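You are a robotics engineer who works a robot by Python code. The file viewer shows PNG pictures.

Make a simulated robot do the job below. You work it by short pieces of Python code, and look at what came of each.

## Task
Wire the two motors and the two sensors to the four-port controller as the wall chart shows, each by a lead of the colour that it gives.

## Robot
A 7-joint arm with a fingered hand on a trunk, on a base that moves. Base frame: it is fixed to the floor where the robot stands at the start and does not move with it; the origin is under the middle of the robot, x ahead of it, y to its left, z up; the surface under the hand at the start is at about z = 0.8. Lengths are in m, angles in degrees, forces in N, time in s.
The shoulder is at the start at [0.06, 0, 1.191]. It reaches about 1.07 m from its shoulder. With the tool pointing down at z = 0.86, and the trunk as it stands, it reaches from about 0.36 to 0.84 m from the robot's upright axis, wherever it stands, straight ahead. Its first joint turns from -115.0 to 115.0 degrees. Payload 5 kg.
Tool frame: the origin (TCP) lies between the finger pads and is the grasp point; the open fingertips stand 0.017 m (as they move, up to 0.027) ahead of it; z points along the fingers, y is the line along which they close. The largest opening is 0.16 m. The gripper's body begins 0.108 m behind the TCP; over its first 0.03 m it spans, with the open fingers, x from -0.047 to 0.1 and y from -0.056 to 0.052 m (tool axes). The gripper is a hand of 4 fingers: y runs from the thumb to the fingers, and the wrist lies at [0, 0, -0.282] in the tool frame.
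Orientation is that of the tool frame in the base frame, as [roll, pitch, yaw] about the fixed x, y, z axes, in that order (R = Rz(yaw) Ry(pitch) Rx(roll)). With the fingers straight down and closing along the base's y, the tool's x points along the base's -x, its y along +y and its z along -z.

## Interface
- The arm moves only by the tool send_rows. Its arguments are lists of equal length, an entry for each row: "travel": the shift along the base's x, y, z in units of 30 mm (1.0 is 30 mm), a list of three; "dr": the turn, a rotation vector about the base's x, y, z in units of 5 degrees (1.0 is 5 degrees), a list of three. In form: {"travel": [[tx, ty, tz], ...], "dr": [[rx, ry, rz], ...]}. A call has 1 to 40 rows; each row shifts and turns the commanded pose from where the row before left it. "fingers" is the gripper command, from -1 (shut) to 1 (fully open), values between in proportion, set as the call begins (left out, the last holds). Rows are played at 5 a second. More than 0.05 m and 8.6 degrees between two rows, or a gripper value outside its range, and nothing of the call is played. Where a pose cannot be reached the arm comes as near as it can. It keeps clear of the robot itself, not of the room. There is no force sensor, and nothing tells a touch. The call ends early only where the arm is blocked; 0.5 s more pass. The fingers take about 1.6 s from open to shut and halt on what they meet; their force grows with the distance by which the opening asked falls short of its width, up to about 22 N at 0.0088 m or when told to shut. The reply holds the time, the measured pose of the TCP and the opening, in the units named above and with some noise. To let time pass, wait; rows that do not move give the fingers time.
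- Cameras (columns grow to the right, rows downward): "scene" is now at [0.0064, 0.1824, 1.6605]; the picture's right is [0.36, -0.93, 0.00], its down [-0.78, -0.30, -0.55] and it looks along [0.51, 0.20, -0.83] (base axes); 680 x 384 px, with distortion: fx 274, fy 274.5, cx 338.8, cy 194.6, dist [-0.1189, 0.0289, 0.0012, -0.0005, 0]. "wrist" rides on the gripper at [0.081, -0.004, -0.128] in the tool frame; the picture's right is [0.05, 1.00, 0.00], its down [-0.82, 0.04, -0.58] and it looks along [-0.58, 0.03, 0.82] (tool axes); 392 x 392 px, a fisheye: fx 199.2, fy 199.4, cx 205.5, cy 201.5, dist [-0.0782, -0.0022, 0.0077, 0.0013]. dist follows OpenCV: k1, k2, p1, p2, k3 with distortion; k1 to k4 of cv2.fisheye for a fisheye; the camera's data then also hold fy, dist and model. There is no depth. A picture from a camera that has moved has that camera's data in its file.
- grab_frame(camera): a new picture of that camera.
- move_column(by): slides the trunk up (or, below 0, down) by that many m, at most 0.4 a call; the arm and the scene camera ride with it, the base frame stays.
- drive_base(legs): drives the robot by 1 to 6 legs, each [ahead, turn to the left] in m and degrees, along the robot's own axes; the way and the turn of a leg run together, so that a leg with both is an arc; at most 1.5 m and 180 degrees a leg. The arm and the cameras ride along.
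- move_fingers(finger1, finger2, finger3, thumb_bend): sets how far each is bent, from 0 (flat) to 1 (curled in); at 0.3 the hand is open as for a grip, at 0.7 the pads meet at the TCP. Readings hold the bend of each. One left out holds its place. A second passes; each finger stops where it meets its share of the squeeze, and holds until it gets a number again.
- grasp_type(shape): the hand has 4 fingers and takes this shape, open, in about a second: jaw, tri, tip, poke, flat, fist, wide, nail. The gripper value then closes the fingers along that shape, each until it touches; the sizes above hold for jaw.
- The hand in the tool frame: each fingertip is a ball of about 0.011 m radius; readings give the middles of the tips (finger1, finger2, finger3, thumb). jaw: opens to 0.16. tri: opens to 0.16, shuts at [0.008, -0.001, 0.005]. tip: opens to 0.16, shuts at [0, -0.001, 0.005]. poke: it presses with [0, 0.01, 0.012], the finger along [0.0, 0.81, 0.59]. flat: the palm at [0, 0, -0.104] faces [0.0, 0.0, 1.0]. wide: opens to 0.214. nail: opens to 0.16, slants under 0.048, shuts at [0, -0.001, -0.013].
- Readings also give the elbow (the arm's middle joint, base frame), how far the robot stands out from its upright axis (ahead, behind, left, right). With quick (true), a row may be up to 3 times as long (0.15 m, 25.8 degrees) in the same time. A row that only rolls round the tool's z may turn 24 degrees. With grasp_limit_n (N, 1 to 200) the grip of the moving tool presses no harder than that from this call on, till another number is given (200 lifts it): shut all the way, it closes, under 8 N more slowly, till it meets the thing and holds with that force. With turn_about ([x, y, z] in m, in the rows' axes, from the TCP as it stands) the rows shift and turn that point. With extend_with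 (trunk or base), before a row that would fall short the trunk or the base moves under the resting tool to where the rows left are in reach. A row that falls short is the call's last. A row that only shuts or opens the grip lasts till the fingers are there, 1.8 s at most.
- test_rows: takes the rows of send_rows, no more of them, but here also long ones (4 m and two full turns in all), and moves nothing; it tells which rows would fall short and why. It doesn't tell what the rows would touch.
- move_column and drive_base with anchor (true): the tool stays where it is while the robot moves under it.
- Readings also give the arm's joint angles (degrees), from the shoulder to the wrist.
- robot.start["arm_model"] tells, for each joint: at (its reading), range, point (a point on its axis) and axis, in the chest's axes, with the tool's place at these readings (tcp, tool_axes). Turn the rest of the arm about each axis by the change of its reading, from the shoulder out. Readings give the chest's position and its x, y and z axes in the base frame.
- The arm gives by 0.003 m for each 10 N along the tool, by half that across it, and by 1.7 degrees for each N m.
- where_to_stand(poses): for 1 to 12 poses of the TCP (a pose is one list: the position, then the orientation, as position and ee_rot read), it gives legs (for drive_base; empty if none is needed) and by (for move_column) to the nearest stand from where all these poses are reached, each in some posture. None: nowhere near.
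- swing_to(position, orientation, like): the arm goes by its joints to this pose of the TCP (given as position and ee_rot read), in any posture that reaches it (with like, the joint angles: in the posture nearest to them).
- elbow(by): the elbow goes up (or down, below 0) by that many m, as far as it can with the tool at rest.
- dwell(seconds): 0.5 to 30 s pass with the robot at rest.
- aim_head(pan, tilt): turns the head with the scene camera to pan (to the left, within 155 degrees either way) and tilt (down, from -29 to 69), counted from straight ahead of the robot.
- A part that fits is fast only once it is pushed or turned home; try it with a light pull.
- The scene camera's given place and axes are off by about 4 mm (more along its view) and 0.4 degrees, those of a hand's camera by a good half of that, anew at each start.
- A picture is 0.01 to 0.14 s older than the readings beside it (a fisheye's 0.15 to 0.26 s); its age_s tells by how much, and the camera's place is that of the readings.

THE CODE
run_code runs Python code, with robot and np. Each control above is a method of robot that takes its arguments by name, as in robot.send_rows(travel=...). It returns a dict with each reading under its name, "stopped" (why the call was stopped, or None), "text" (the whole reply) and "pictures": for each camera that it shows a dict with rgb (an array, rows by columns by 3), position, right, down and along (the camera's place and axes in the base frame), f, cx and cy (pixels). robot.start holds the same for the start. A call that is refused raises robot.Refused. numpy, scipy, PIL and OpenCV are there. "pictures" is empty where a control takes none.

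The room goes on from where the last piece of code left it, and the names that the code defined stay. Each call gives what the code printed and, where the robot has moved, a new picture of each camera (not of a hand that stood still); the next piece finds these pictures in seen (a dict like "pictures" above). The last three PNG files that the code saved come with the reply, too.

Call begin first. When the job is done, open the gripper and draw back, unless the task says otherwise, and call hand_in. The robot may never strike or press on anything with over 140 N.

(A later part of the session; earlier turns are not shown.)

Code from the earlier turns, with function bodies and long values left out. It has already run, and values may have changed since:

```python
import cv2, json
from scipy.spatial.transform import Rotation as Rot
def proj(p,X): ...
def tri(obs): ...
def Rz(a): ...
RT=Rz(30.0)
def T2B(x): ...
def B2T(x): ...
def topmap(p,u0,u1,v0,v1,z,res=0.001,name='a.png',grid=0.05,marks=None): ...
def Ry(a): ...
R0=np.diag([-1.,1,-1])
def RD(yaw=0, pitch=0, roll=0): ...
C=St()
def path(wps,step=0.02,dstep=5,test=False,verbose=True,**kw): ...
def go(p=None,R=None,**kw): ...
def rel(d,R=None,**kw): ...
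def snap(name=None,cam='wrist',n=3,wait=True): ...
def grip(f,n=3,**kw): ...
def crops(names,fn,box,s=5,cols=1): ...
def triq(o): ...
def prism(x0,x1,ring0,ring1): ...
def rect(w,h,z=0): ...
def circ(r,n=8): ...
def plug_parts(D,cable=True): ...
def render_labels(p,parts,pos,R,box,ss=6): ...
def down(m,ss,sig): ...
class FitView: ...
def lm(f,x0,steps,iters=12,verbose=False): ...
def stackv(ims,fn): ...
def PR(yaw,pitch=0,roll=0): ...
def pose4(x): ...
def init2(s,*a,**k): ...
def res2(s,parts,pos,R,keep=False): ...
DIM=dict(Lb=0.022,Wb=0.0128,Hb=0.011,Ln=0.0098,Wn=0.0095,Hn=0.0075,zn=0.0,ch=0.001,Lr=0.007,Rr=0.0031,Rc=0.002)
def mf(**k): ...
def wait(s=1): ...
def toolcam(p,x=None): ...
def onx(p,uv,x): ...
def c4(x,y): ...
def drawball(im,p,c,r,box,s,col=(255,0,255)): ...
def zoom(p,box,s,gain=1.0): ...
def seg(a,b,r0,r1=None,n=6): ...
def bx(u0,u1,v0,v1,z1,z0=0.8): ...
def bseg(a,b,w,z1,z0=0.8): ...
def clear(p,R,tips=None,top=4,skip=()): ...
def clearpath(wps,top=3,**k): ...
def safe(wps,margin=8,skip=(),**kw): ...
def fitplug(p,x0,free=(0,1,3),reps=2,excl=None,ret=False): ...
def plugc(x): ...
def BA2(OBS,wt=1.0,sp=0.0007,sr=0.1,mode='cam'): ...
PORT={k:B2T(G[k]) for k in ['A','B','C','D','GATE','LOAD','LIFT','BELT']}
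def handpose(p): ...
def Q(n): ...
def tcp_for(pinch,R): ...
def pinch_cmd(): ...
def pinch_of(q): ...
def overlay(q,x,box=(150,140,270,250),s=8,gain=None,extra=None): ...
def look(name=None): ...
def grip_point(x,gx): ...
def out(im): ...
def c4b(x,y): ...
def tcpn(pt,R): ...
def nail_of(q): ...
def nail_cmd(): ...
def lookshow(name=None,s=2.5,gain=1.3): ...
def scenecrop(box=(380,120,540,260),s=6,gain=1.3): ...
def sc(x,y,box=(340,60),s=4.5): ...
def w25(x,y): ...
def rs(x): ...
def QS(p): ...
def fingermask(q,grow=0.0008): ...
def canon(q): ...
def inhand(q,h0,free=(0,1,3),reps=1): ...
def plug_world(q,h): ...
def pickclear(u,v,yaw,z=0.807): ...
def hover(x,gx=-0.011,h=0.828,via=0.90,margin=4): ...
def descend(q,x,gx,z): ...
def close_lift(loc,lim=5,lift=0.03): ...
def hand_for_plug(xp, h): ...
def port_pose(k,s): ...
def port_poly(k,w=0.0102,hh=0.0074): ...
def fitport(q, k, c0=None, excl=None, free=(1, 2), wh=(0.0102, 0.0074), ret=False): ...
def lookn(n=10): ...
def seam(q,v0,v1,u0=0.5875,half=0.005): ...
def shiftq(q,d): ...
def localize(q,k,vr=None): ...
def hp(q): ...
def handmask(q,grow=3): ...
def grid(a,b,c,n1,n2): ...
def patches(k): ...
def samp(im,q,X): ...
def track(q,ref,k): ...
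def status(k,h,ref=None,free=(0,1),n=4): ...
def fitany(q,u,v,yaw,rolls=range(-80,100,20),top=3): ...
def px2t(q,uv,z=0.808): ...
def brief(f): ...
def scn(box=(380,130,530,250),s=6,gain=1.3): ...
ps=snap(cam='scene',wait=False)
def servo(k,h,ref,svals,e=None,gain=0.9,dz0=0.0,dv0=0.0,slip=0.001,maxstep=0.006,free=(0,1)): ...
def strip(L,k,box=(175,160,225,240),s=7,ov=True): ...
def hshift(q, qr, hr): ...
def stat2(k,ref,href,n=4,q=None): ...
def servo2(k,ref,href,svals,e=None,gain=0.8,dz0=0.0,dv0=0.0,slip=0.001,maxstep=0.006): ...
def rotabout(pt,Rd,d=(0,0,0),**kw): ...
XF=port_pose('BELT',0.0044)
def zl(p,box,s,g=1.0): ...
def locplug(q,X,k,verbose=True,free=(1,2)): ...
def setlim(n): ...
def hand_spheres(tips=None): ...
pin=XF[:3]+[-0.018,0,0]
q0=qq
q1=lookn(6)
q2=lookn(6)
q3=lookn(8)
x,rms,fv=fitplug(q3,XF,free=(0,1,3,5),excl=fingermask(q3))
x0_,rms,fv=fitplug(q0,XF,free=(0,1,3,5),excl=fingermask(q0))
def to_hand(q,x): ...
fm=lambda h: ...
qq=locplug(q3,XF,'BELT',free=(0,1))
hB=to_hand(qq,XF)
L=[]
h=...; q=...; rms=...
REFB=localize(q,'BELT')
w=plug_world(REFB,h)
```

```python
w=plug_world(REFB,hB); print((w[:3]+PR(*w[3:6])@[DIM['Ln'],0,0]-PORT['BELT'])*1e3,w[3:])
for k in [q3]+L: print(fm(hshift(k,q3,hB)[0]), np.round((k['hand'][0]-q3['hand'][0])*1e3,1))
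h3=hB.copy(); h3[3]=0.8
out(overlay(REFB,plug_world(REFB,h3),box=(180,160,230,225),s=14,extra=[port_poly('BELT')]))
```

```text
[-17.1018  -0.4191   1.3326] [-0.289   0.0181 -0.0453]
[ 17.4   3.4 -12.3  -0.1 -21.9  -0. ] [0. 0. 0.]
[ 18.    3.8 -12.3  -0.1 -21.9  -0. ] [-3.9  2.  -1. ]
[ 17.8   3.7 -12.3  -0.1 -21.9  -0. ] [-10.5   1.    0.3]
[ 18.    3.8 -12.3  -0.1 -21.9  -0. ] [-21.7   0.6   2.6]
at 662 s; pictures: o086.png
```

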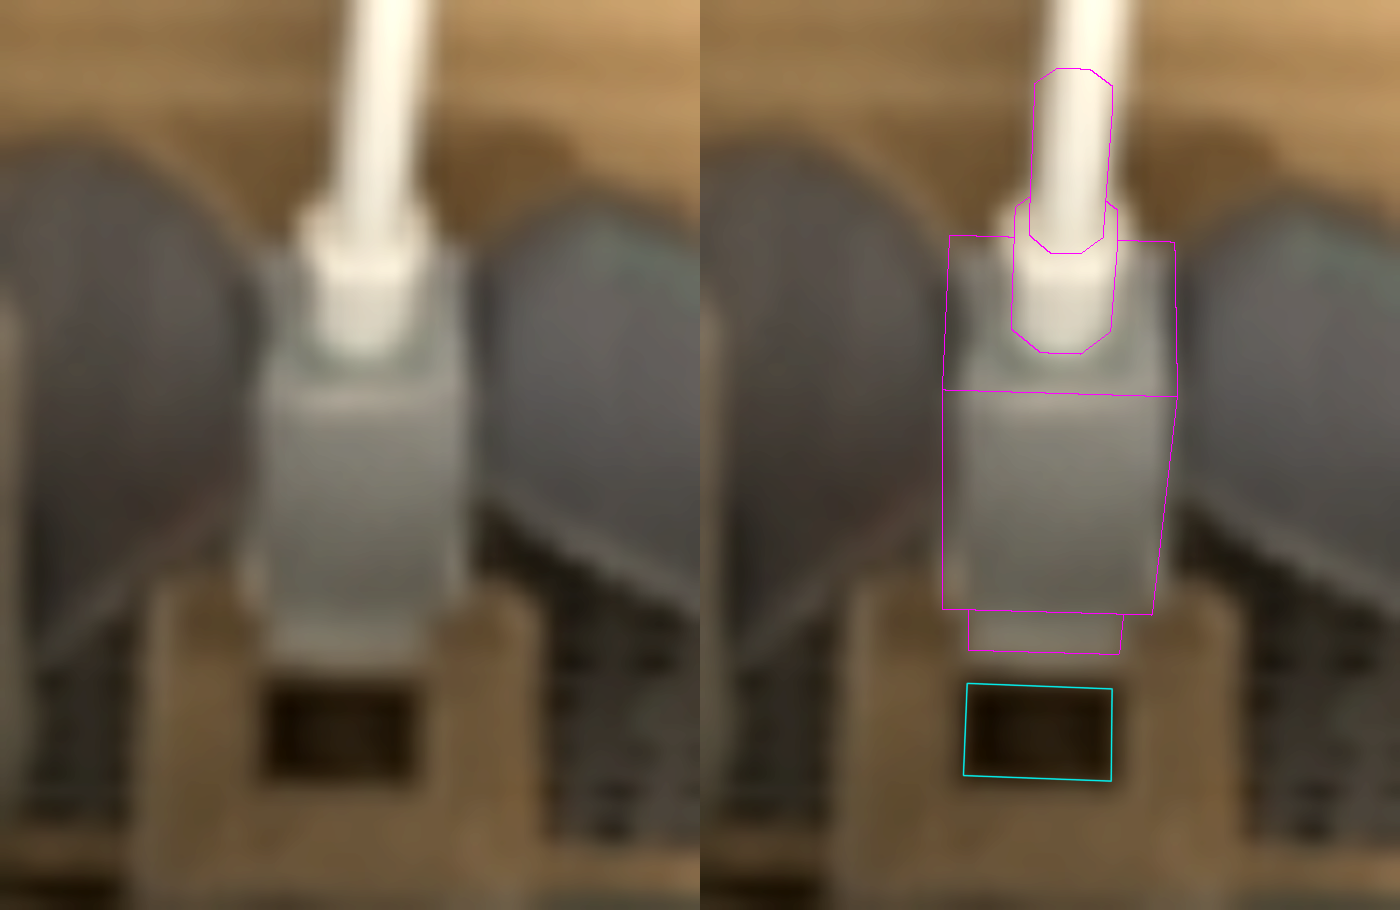

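```python
hB=h3.copy(); hB[2]+=0.0004; HREF=(L[-1],hB)
RY=RD(25,22,0)
W=[([0.60,-0.045,0.90],None,0.008),([0.47,-0.02,1.05],None,0.012),([0.42,-0.02,1.24],None,0.012)]
print(path(W,test=True))
safe(W,margin=3)
W=[([0.48,-0.25,1.24],RD(10,22,0),0.015),([0.49,-0.41,1.24],RY,0.015)]
print(path(W,test=True))
safe(W,margin=3); wait(1.5)
q=look(); print(fm(hshift(q,*HREF)[0]))
ps=snap(cam='scene',wait=False); out(zoom(ps,(380,80,580,280),4.5,1.2)); out(zoom(q,(120,40,290,230),5,1.2))
```

```text
would fall short: row 37, 38, 39, 40 (row 37: joint 2 at its end (1 is at the shoulder); short by 0.011 m and 0.0 degrees; another posture of the arm reaches the last pose; with extend_with the robot looks for a place from which the rows are in reach)
fingertips at the last pose, as now bent (base frame): [[0.286, 0.295, 1.212], [0.371, 0.219, 1.203], [0.399, 0.185, 1.267], [0.387, 0.191, 1.205]]
Traceback (most recent call last):
  File "code107", line 5, in <module>
    safe(W,margin=3)
    ~~~~^^^^^^^^^^^^
  File "code20", line 54, in safe
    if not t.startswith('every'): raise Exception(t)
                                  ^^^^^^^^^^^^^^^^^^
Exception: would fall short: row 37, 38, 39, 40 (row 37: joint 2 at its end (1 is at the shoulder); short by 0.011 m and 0.0 degrees; another posture of the arm reaches the last pose; with extend_with the robot looks for a place from which the rows are in reach)
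fingertips at the last pose, as now bent (base frame): [[0.286, 0.295, 1.212], [0.371, 0.219, 1.203], [0.399, 0.185, 1.267], [0.387, 0.191, 1.205]]
at 662 s; pictures: scene, wrist
```

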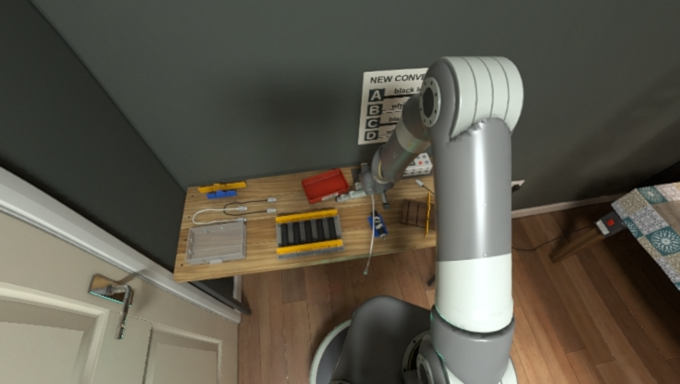

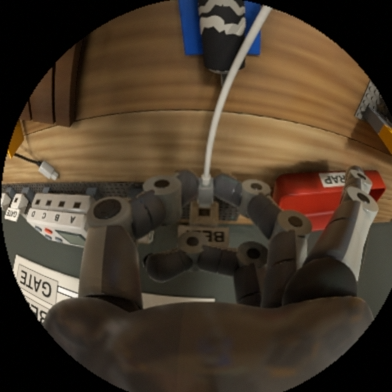

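```python
W=[([0.60,-0.045,0.90],None,0.008),([0.49,0.0,1.05],RD(0,15,0),0.012),([0.47,0.01,1.24],RD(0,10,0),0.012)]
safe(W,margin=3)
RY=RD(25,15,0)
W=[([0.49,-0.25,1.24],RD(10,12,0),0.015),([0.49,-0.41,1.24],RY,0.015)]
safe(W,margin=3); wait(1.5)
q=look(); print(fm(hshift(q,*HREF)[0]))
ps=snap(cam='scene',wait=False); out(zoom(ps,(380,80,580,280),4.5,1.2)); out(zoom(q,(120,40,290,230),5,1.2))
```

```text
clear [(16.8, 'f1', 'conv'), (31.4, 'f2tip', 'table')]
t 671.9 uvz [0.4692 0.0162 1.2429] ypr [ 0.2  9.8 -0. ] cmd [0.47 0.01 1.24] w 0.1295 J [-78.6, -10.9, -36.3, 112.9, -31.5, 78.7, -97.1] stop None
clear [(247.7, 'f3', 'wall'), (248.2, 'body', 'wall')]
t 680.1 uvz [ 0.4894 -0.406   1.2414] ypr [25.  14.6 -0.1] cmd [ 0.49 -0.41  1.24] w 0.1295 J [59.9, 28.4, 61.5, 82.4, -39.3, 89.6, -172.3] stop None
w 0.1295 bend [0.0, 0.67, 1.0, 0.68] tips [[0.0305, 0.1256, -0.0168], [0.0005, 0.0183, 0.0051], [-0.0298, -0.0243, -0.0515], [0.0003, -0.0144, 0.0033]]
[ 13.6   2.4 -11.9   0.8 -21.9  -0. ]
at 684 s; pictures: scene, wrist, o087.png, o088.png
```

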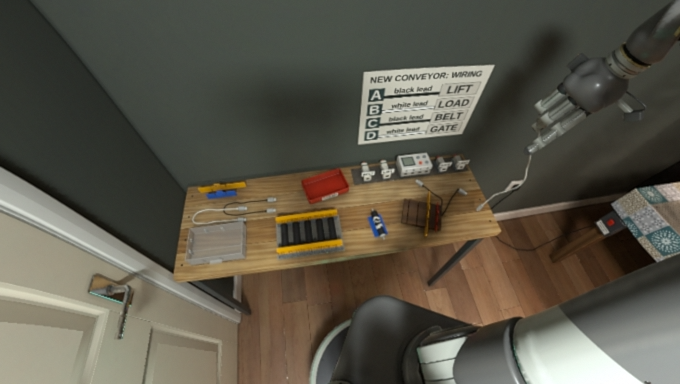

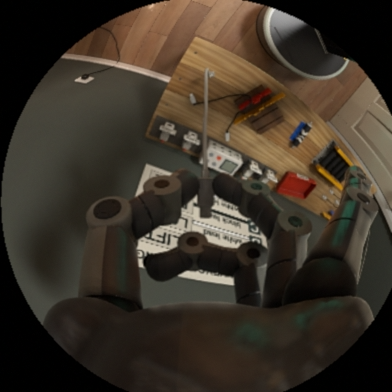

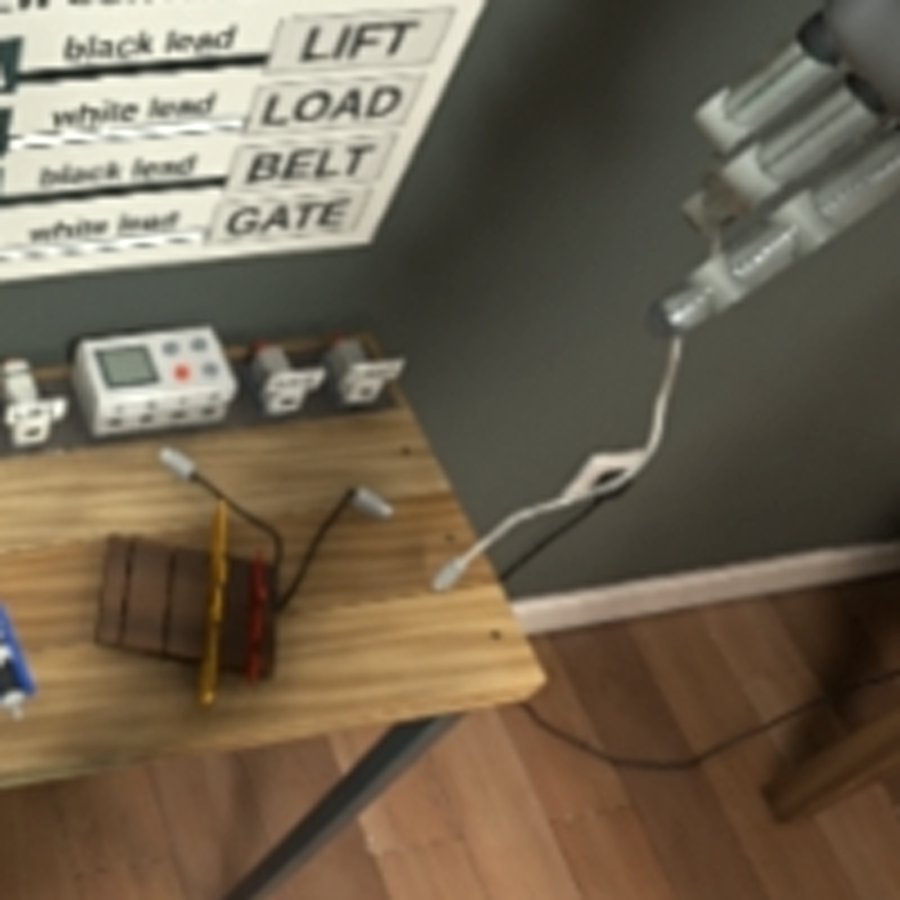

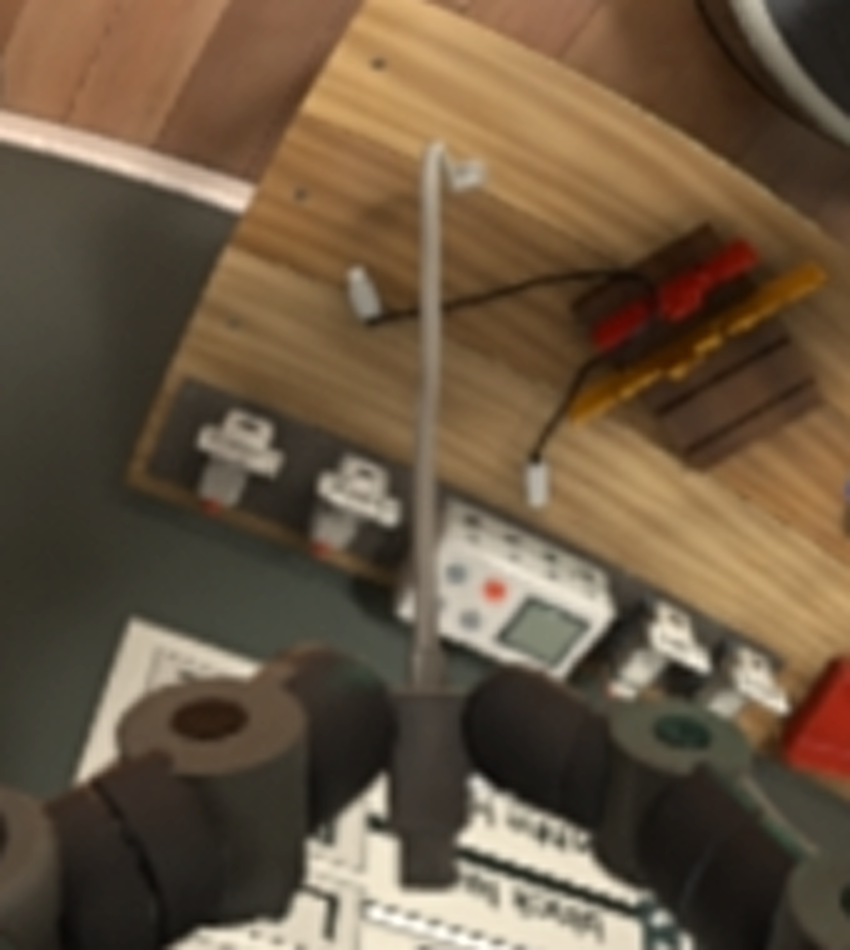

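```python
def pivot(h,dp,pt=None):
    pt=np.array([0,h[1],-0.005]) if pt is None else pt
    Rd=Ry(-dp); h2=h.copy(); h2[:3]=pt+Rd@(h[:3]-pt); h2[4]+=dp; return h2
def fitpivot(q,h0,rng=range(-10,51,5),show_=False):
    m=fingermask(q); c=canon(q); parts=plug_parts(DIM); R_=[]
    for dp in rng:
        x=pivot(h0,dp); fv=FitView(c,parts,T2B(x[:3]),RT@PR(*x[3:6]),band=3,sig=0.6,bgsp=9,excl=m)
        R_.append(np.sqrt(np.mean(fv.res(parts,T2B(x[:3]),RT@PR(*x[3:6]))**2)))
    print(dict(zip(rng,np.round(R_,1)))); return list(rng)[int(np.argmin(R_))]
qs=QS(ps); r=tri([(q,(213,75)),(qs,(479,208))]); W1=B2T(r[0]); print(W1,r[1])
dp=fitpivot(q,hB)
out(np.hstack([overlay(canon(q),pivot(hB,d_),box=(185,160,225,230),s=10)[:,400:] for d_ in(25,35,45,55)]))
```

```text
[ 0.4751 -0.3947  0.8687] [array([ 0.1, -0.9]), array([-0.5, -0.6])]
{-10: np.float64(5.9), -5: np.float64(5.8), 0: np.float64(7.9), 5: np.float64(9.4), 10: np.float64(10.1), 15: np.float64(11.0), 20: np.float64(11.8), 25: np.float64(13.2), 30: np.float64(13.1), 35: np.float64(13.6), 40: np.float64(14.3), 45: np.float64(15.7), 50: np.float64(16.7)}
at 684 s; pictures: o089.png
```

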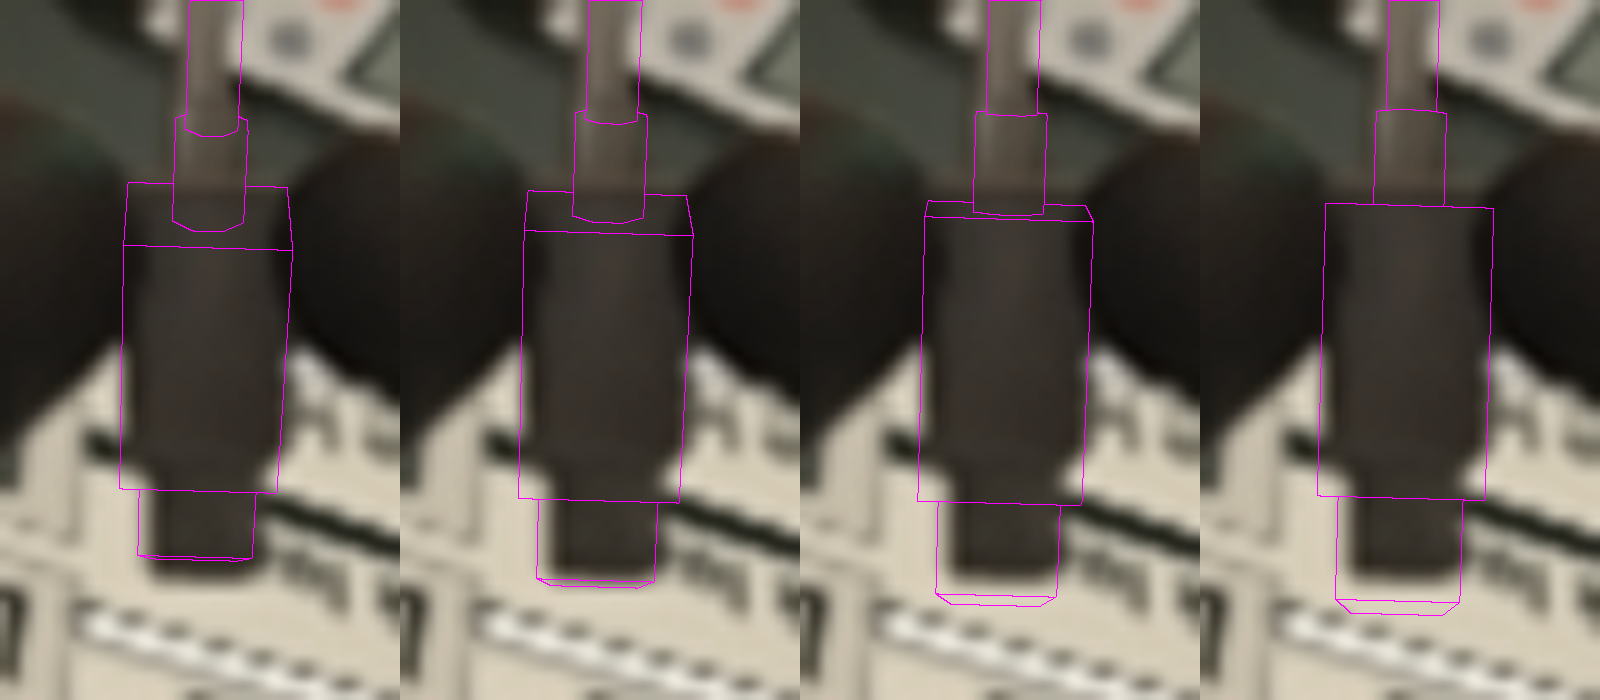

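```python
R1_=RD(15,15,0)
W=[([0.455,-0.445,1.24],R1_,0.008),([0.455,-0.445,1.19],None,0.008),([0.52,-0.435,1.155],None,0.008),([0.56,-0.42,1.08],None,0.008),([0.60,-0.39,1.0],None,0.008)]
safe(W,margin=3)
q=look(); out(zoom(q,(100,0,300,230),4,1.2))
```

```text
clear [(128.8, 'thtip', 'LOADlab'), (132.8, 'thtip', 'GATElab')]
t 694.8 uvz [ 0.5995 -0.3875  1.0001] ypr [15.3 14.7 -0.1] cmd [ 0.6  -0.39  1.  ] w 0.1295 J [39.9, 47.3, 47.8, 88.8, -44.6, 56.8, -137.8] stop None
at 695 s; pictures: scene, wrist, o090.png
```

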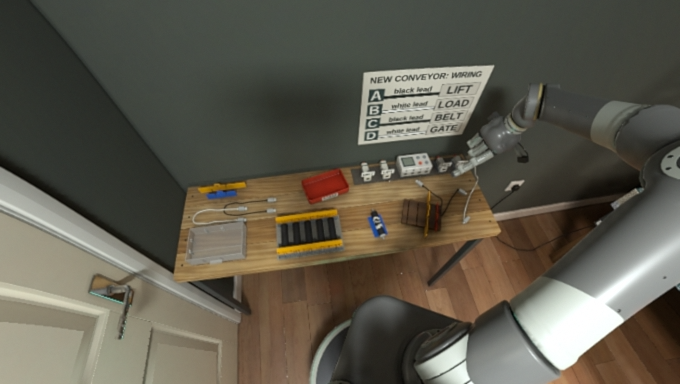

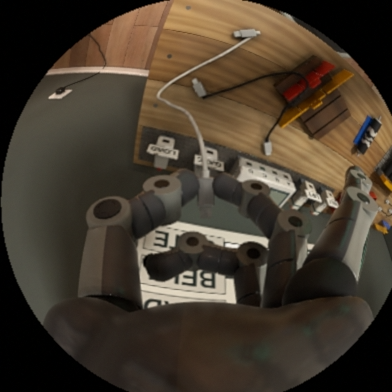

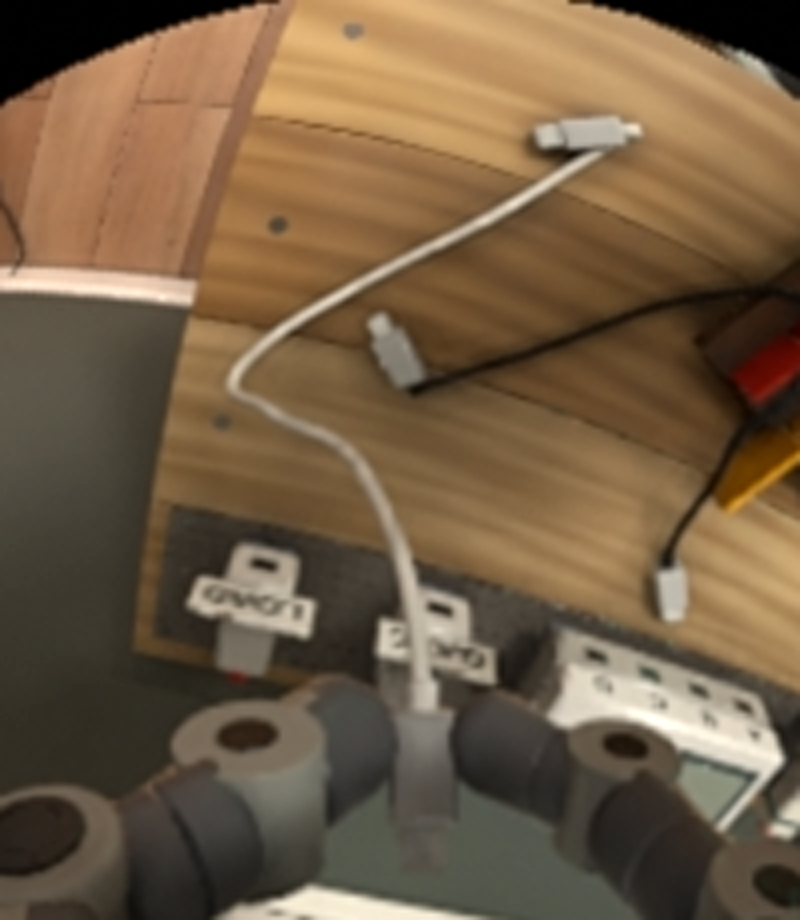

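```python
RH=RD(-0.3,22,0)
W=[([0.62,-0.33,0.93],RD(8,18,0),0.008),([0.63,-0.25,0.89],RH,0.008),(tcp_for([0.63,-0.226,0.85],RH),RH,0.005)]
safe(W,margin=3)
q1=lookn(6); wait(6); q2=lookn(6)
out(np.hstack([zl(k,(178,150,233,230),8) for k in (q1,q2)]))
```

```text
clear [(28.9, 'th', 'yellow'), (30.5, 'thtip', 'yellow')]
t 702.2 uvz [ 0.6272 -0.2216  0.8568] ypr [-0.2 22.  -0.1] cmd [ 0.6279 -0.2255  0.8551] w 0.1295 J [10.7, 45.3, 22.5, 110.1, -45.0, 10.4, -78.8] stop None
w 0.1295 bend [0.0, 0.67, 1.0, 0.68] tips [[0.0305, 0.1256, -0.0168], [0.0005, 0.0183, 0.0051], [-0.0298, -0.0243, -0.0515], [0.0003, -0.0144, 0.0033]]
at 709 s; pictures: scene, wrist, o091.png
```

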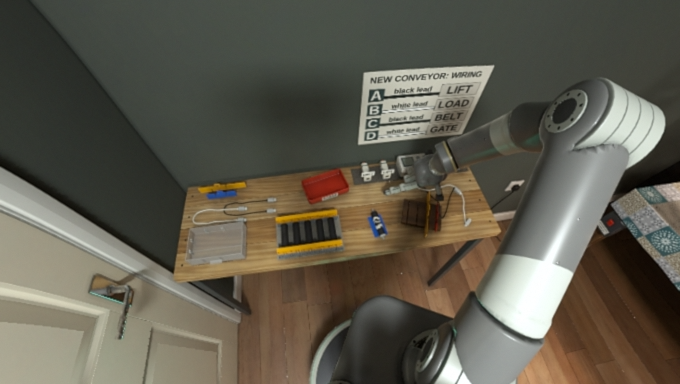

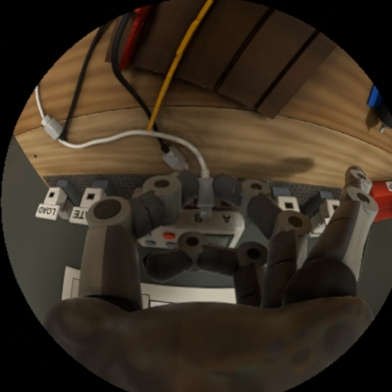

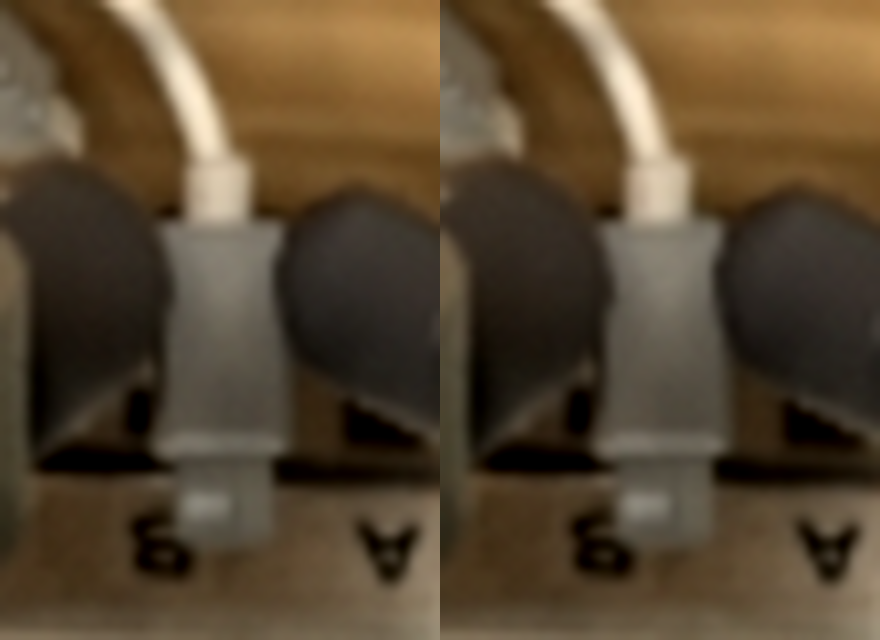

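```python
q=lookn(20)
def fitpose(q,h0,free,starts):
    best=[]
    for h in starts:
        x,rms,fv=fitplug(canon(q),h,free,reps=2,excl=fingermask(q)); best.append((rms,x))
    for rms,x in best: print(round(rms,1),fm(x))
    return best
b=fitpose(q,hB,(0,1,3),[pivot(hB,d_) for d_ in (55,65,75,85)])
out(np.hstack([zl(q,(190,195,222,225),20),zl(q,(190,160,222,190),20)]))
out(np.hstack([overlay(canon(q),x,box=(185,160,225,230),s=10)[:,400:] for _,x in b]))
```

```text
7.5 [13.1  4.2  5.3  4.9 33.1 -0. ]
7.3 [12.2  4.1  7.8  4.8 43.1 -0. ]
7.8 [10.1  3.9 10.   4.5 53.1 -0. ]
7.6 [ 7.9  3.7 11.7  3.5 63.1 -0. ]
at 710 s; pictures: scene, wrist, o092.png, o093.png
```

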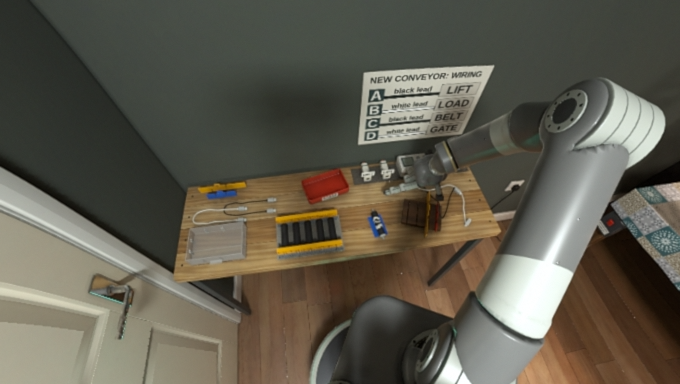

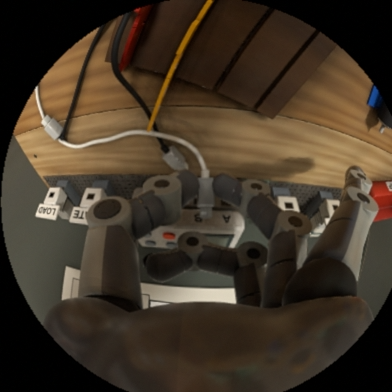

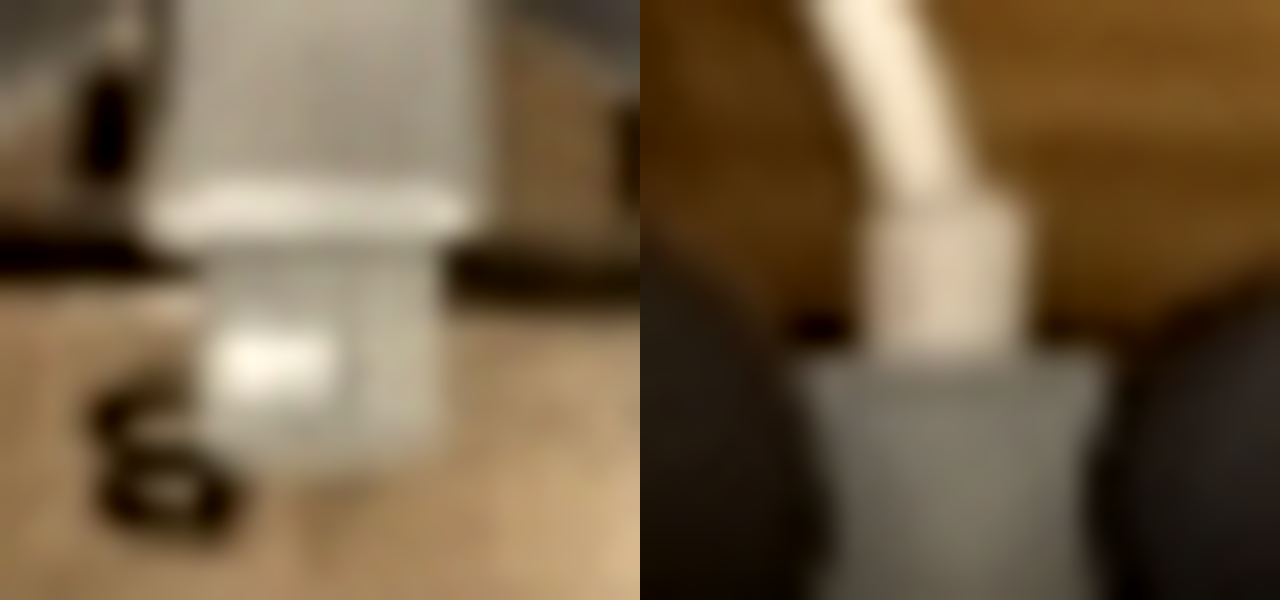

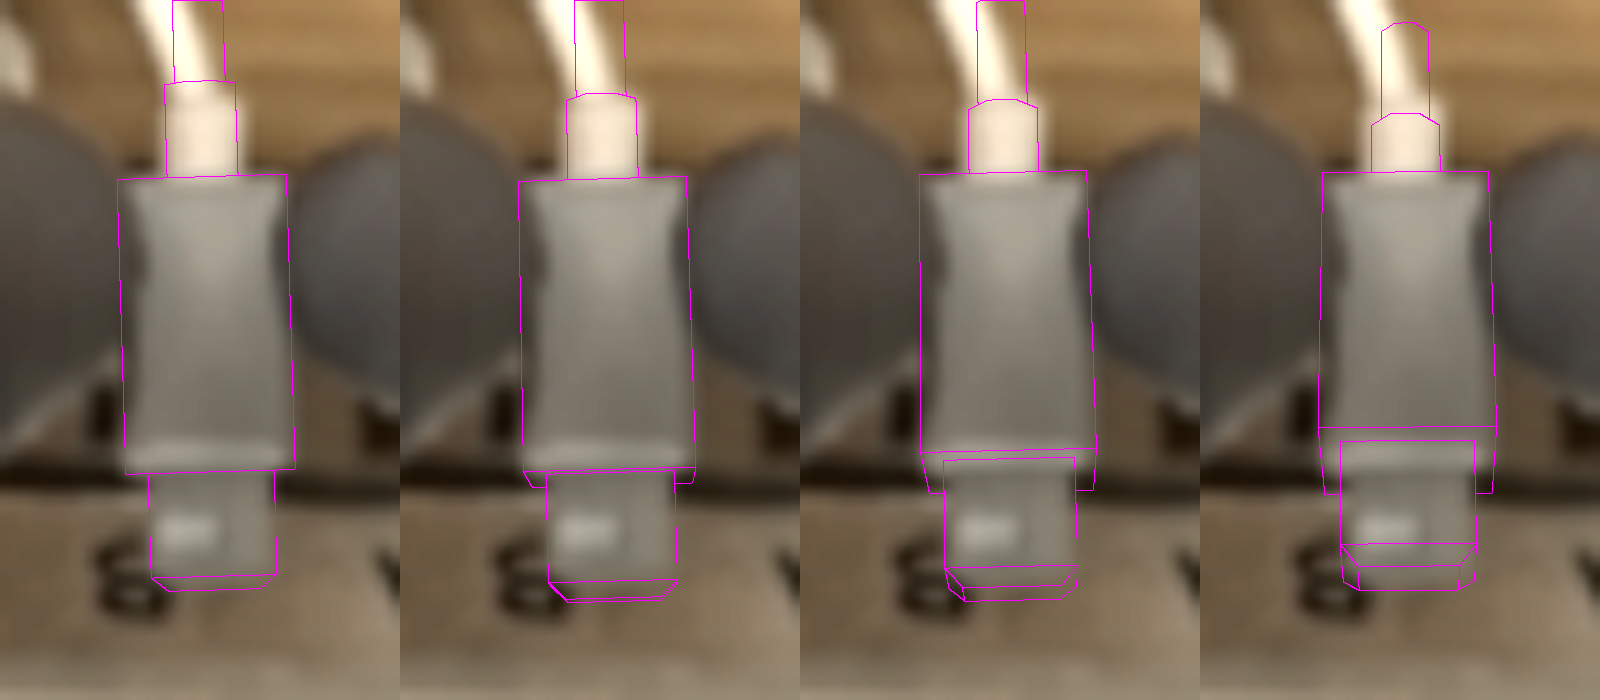

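```python
R1_=RD(-10,5,0)
W=[([0.625,-0.24,0.89],RH,0.008),([0.62,-0.36,0.90],RD(-5,12,0),0.01),([0.62,-0.45,0.88],R1_,0.008),(tcp_for([0.615,-0.455,0.820],R1_),R1_,0.005)]
safe(W,margin=3)
q1=look()
mf(finger2=0.62,thumb_bend=0.62); q2=look()
safe([([0.61,-0.45,0.88],None,0.006),([0.54,-0.38,0.95],RD(0,0,0),0.012)],margin=3)
C.last=robot.grasp_type(shape='nail'); wait(1)
qa=lookn(6); out(topmap(qa,0.40,0.74,-0.52,-0.12,0.805,0.0004,None))
```

```text
clear [(5.4, 'f2tip', 'table'), (6.2, 'thtip', 'table')]
t 718.9 uvz [ 0.6154 -0.45    0.8286] ypr [-10.1   4.9  -0. ] cmd [ 0.6146 -0.4544  0.8255] w 0.1295 J [23.4, 65.4, 28.0, 69.6, -46.1, 55.7, -115.4] stop None
{'finger2': 0.62, 'thumb_bend': 0.62} w 0.143 bend [0.0, 0.62, 1.0, 0.62] tips [[0.0305, 0.1256, -0.0168], [0.0005, 0.0271, 0.006], [-0.0298, -0.0243, -0.0515], [0.0002, -0.0267, 0.0036]] 
clear [(15.4, 'f2tip', 'table'), (15.9, 'thtip', 'table')]
t 725.6 uvz [ 0.5395 -0.3762  0.9523] ypr [-0.   0.2 -0.1] cmd [ 0.54 -0.38  0.95] w 0.1443 J [29.4, 44.2, 33.9, 92.2, -45.9, 61.3, -121.3] stop None
w 0.159 bend [0.02, 0.3, 0.01, 0.3] tips [[0.031, 0.1231, -0.012], [0.0002, 0.0895, 0.0059], [-0.03, 0.1247, -0.014], [0.0002, -0.0935, 0.004]]
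at 728 s; pictures: scene, wrist, o094.png
```

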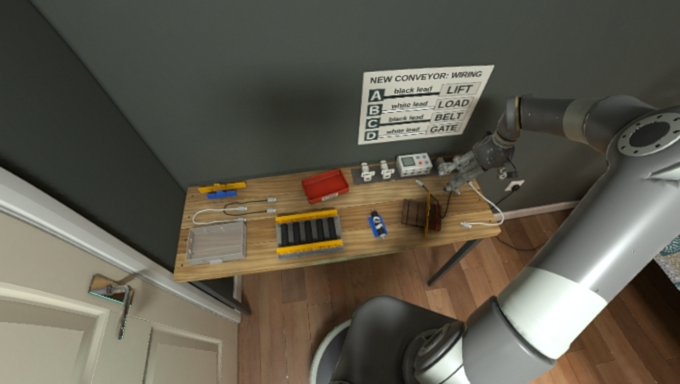

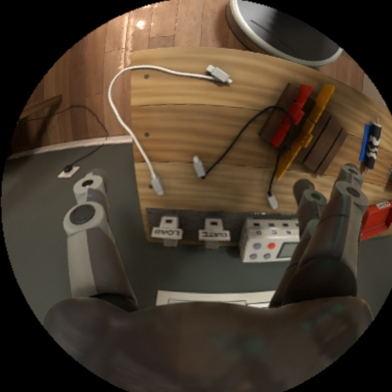

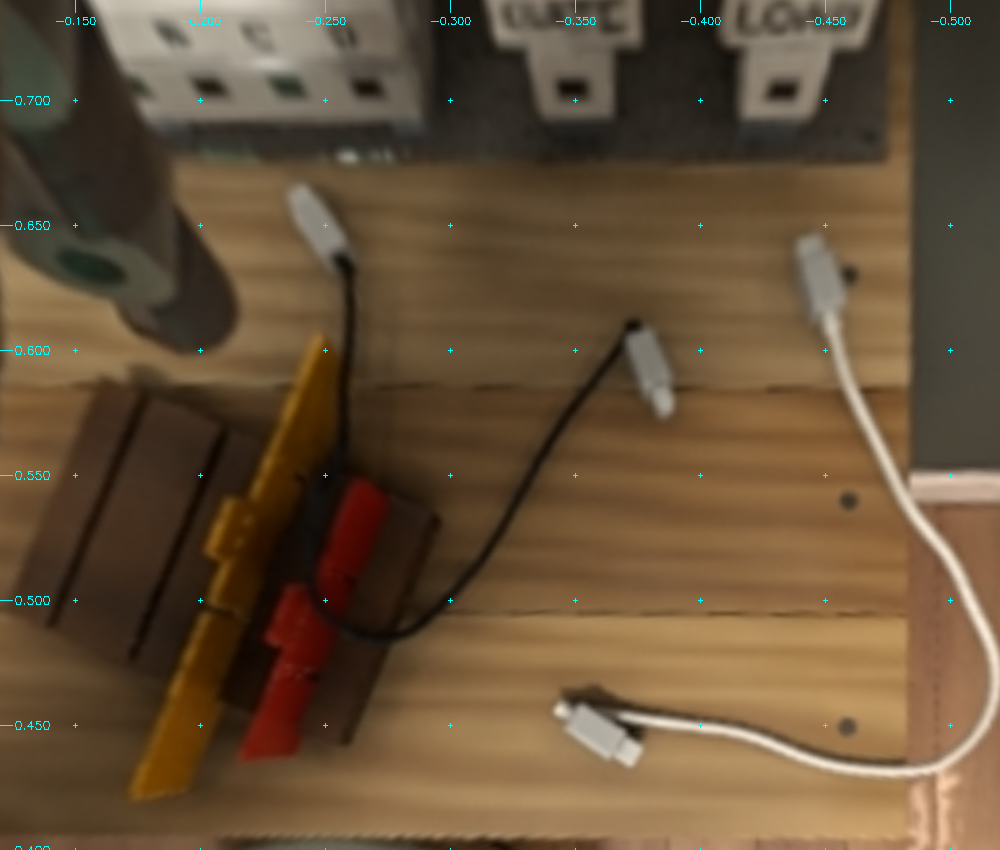

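```python
R=RD(0,45,0)
C.last=robot.grasp_type(shape='tip'); grip(-0.3,3)
for p in ([0.66,-0.39,0.905],[0.675,-0.39,0.90],[0.68,-0.39,0.895]): print(clear(np.array(p),R))
safe([([0.60,-0.39,0.93],R,0.012),([0.675,-0.39,0.90],R,0.008)],margin=5)
q=lookn(25); print(B2T(q['position']))
def facemap(q,k,half=(0.014,0.012),res=0.00006,u=None):
    c=PORT[k]; vs=np.arange(c[1]+half[0],c[1]-half[0],-res); zs=np.arange(c[2]+half[1],c[2]-half[1],-res)
    Z,Vv=np.meshgrid(zs,vs,indexing='ij'); X=T2B(np.stack([np.full(Z.size,c[0] if u is None else u),Vv.ravel(),Z.ravel()],1))
    uv=proj(q,X).astype(np.float32).reshape(*Z.shape,2)
    return cv2.remap(q['rgb'].astype(np.float32),uv[...,0],uv[...,1],cv2.INTER_CUBIC)
def gam(im,g=0.5): return (np.clip(im/np.percentile(im,98),0,1)**g*255).astype(np.uint8)
out(np.hstack([gam(facemap(q,k)) for k in('D','GATE','LOAD')]))
```

```text
f -0.3 w 0.0552 bend [0.01, 0.56, 0.01, 0.56] tips [[0.0302, 0.1253, -0.015], [0.0008, 0.0378, 0.0068], [-0.03, 0.1247, -0.014], [-0.0002, -0.0411, 0.0039]] 
[(17.2, 'f2tip', 'GATElab'), (19.2, 'thtip', 'LOADlab'), (26.4, 'f2', 'GATElab'), (28.1, 'th', 'LOADlab')]
[(12.3, 'f2tip', 'GATElab'), (13.4, 'thtip', 'LOADlab'), (16.7, 'f2', 'GATElab'), (18.3, 'th', 'LOADlab')]
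[(7.6, 'f2tip', 'GATElab'), (8.4, 'thtip', 'LOADlab'), (11.5, 'f2', 'GATElab'), (12.9, 'th', 'LOADlab')]
clear [(12.3, 'f2tip', 'GATElab'), (13.4, 'thtip', 'LOADlab')]
t 736.2 uvz [ 0.6739 -0.385   0.9018] ypr [-0.  44.8 -0.2] cmd [ 0.675 -0.39   0.9  ] w 0.0552 J [42.2, 59.0, 42.8, 100.3, -33.8, 0.0, -112.4] stop None
[ 0.5275 -0.387   0.9387]
at 737 s; pictures: scene, wrist, o095.png
```

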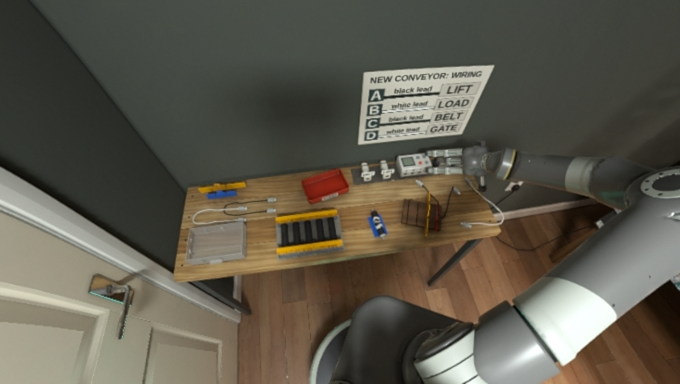

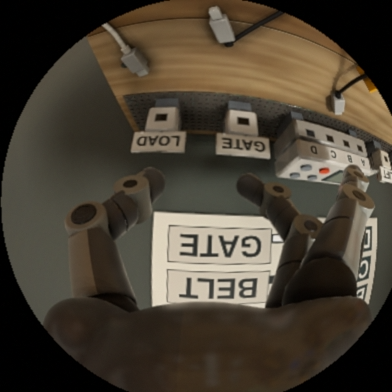

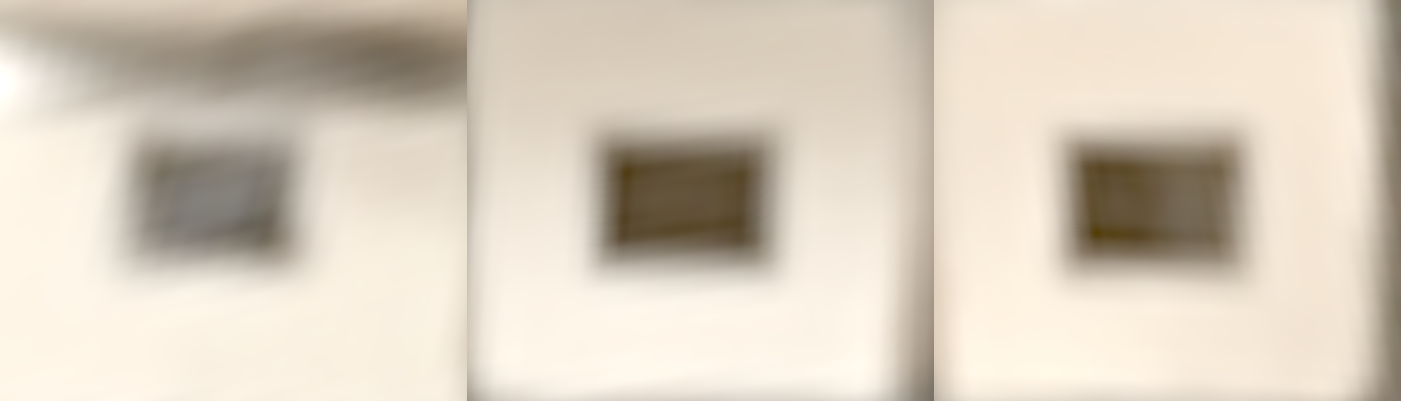

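```python
safe([([0.60,-0.39,0.95],R,0.012),([0.56,-0.39,0.96],RD(-20,0,0),0.012)],margin=5,dstep=7)
C.last=robot.grasp_type(shape='nail'); grip(-0.66,4,grasp_limit_n=12)
safe([([0.57,-0.38,0.95],RD(-90,0)),([0.59,-0.375,0.92],RD(-160,0)),([0.598,-0.38,0.845],RD(-160,0),0.01)],margin=5,dstep=8)
q=lookn(8); x=fitany(q,0.582,-0.383,-160,rolls=range(-90,91,15))
out(overlay(q,x,box=(160,130,250,220),s=10))
```

```text
clear [(17.3, 'f2tip', 'GATElab'), (19.3, 'thtip', 'LOADlab')]
t 740.3 uvz [ 0.5598 -0.3859  0.9635] ypr [-19.9   0.1   0.3] cmd [ 0.56 -0.39  0.96] w 0.0552 J [24.8, 44.9, 29.1, 86.5, -41.9, 64.4, -106.3] stop None
f -0.66 w 0.0282 bend [0.01, 0.69, 0.01, 0.53] tips [[0.0302, 0.1253, -0.015], [0.0, 0.0244, -0.012], [-0.03, 0.1247, -0.014], [-0.0005, -0.0269, -0.0138]] 
clear [(17.1, 'f1', 'LOADlab'), (33.1, 'f1', 'LOAD')]
t 750.1 uvz [ 0.5986 -0.376   0.8495] ypr [-160.1    0.1   -0.1] cmd [ 0.598 -0.38   0.845] w 0.028 J [1.4, 55.3, -1.4, 79.6, -12.3, 52.8, 22.6] stop None
9.8 [   0.5836   -0.3824    0.8065 -157.4513    0.       90.    ]
9.8 [   0.5836   -0.3824    0.8065 -157.4855    0.      -90.    ]
11.7 [   0.5827   -0.3825    0.8056 -157.5516    0.        0.    ]
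at 751 s; pictures: scene, wrist, o096.png
```

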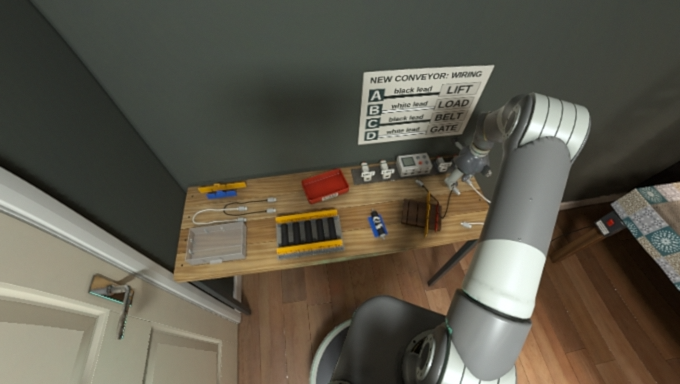

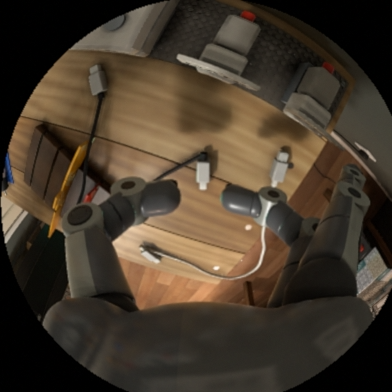

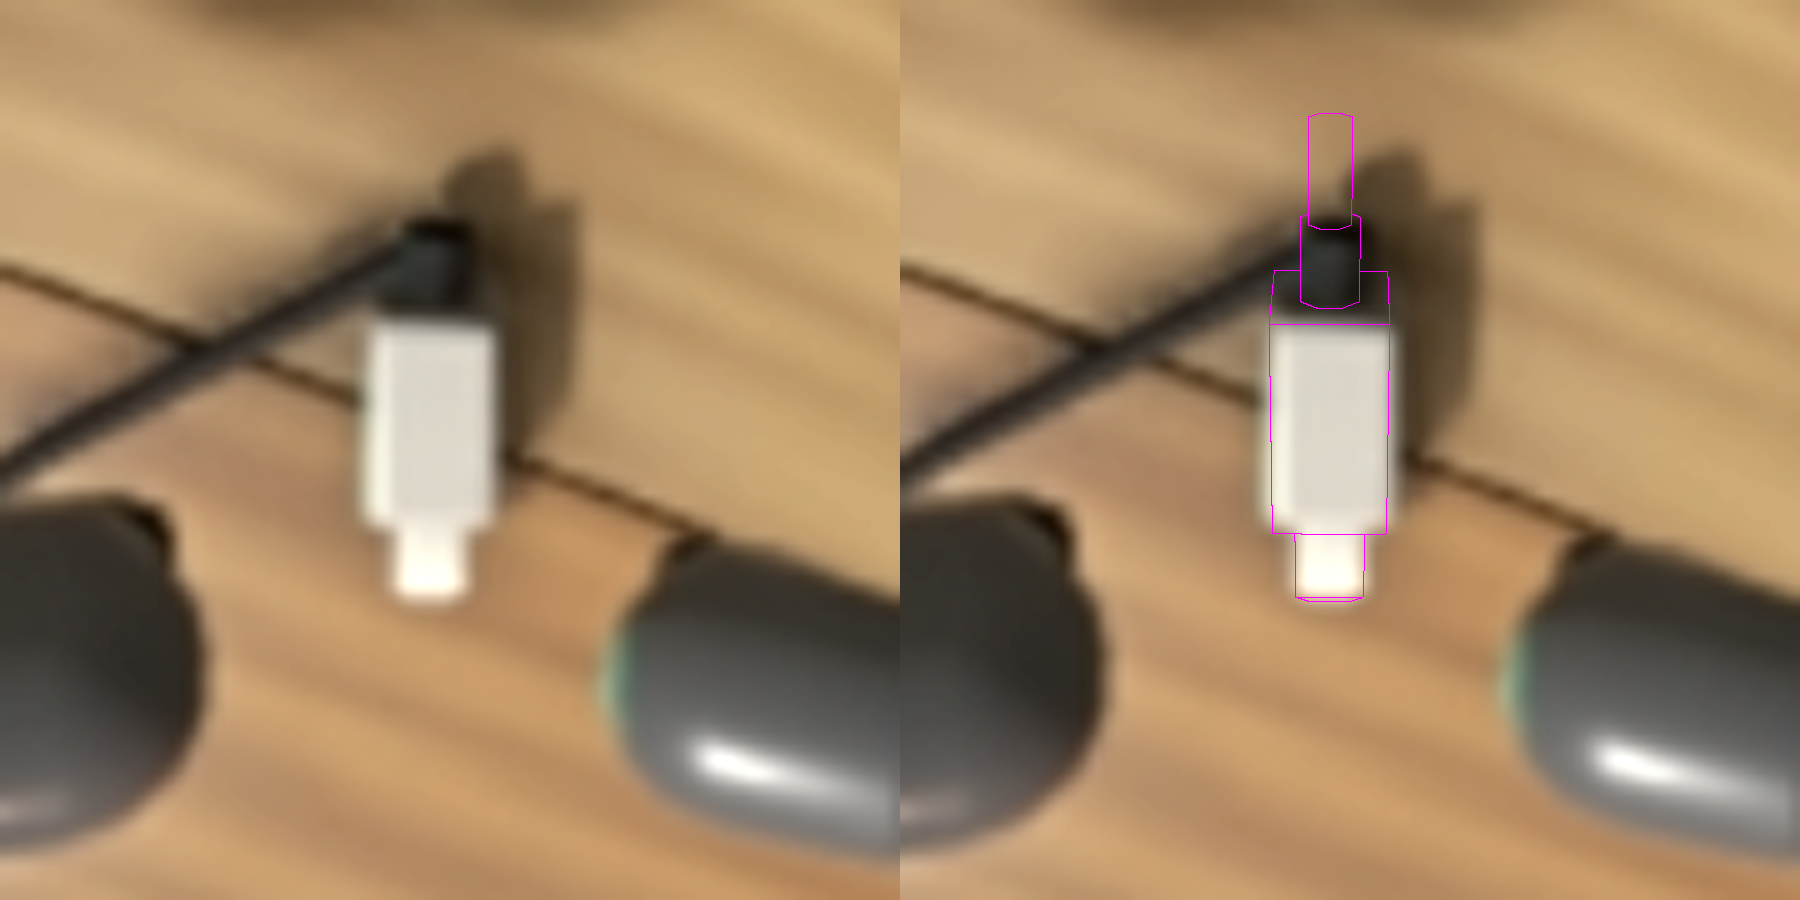

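```python
def tipover(x,side=+1,gx=-0.009,z=0.8125,travel=0.013,show_=True):
    # side +1: thumb nail pushes toward the finger side; -1: finger nail pushes toward the thumb side
    R=RD(x[3],0); yv=Rz(x[3])@[0,1,0]; t=np.array(C.last['fingertips'])
    ny=t[3][1]+0.008 if side>0 else t[1][1]-0.0065
    q=look(); off=q['hand'][0]-B2T(C.p)
    g=grip_point(x,gx); p0=g+yv*(-side*0.0095-ny)-off; p0[2]=z-off[2]
    safe([(p0+[0,0,0.02],R,0.006),(p0+[0,0,0.004],R,0.005)],margin=2); q=look(); dz=q['hand'][0][2]-B2T(C.p)[2]
    p0[2]=z-dz; go(p0,R,step=0.003,verbose=False); q0=look(); print('z',q0['hand'][0][2])
    rel(yv*side*(0.004+travel),step=0.003,verbose=False); q1=look()
    rel(-yv*side*0.006+[0,0,0.003],step=0.004,verbose=False); rel([0,0,0.018],step=0.006,verbose=False); q2=lookn(6)
    out(np.hstack([zoom(k,(160,145,260,235),6,1.2) for k in(q0,q1,q2)]))
    return q2
grip(-0.58,3)
q=tipover(x,+1)
```

```text
f -0.58 w 0.0321 bend [0.01, 0.67, 0.01, 0.51] tips [[0.0308, 0.1241, -0.0141], [-0.0001, 0.0267, -0.0114], [-0.03, 0.1247, -0.0149], [-0.0002, -0.0291, -0.014]] 
clear [(9.5, 'f2tip', 'table'), (10.1, 'thtip', 'table')]
t 753.9 uvz [ 0.597  -0.3908  0.8163] ypr [-157.4   -0.2   -0. ] cmd [ 0.596  -0.3941  0.8126] w 0.0321 J [3.1, 59.2, -0.7, 77.4, -12.1, 50.4, 19.9] stop None
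z 0.8115924322484434
at 760 s; pictures: scene, wrist, o097.png
```

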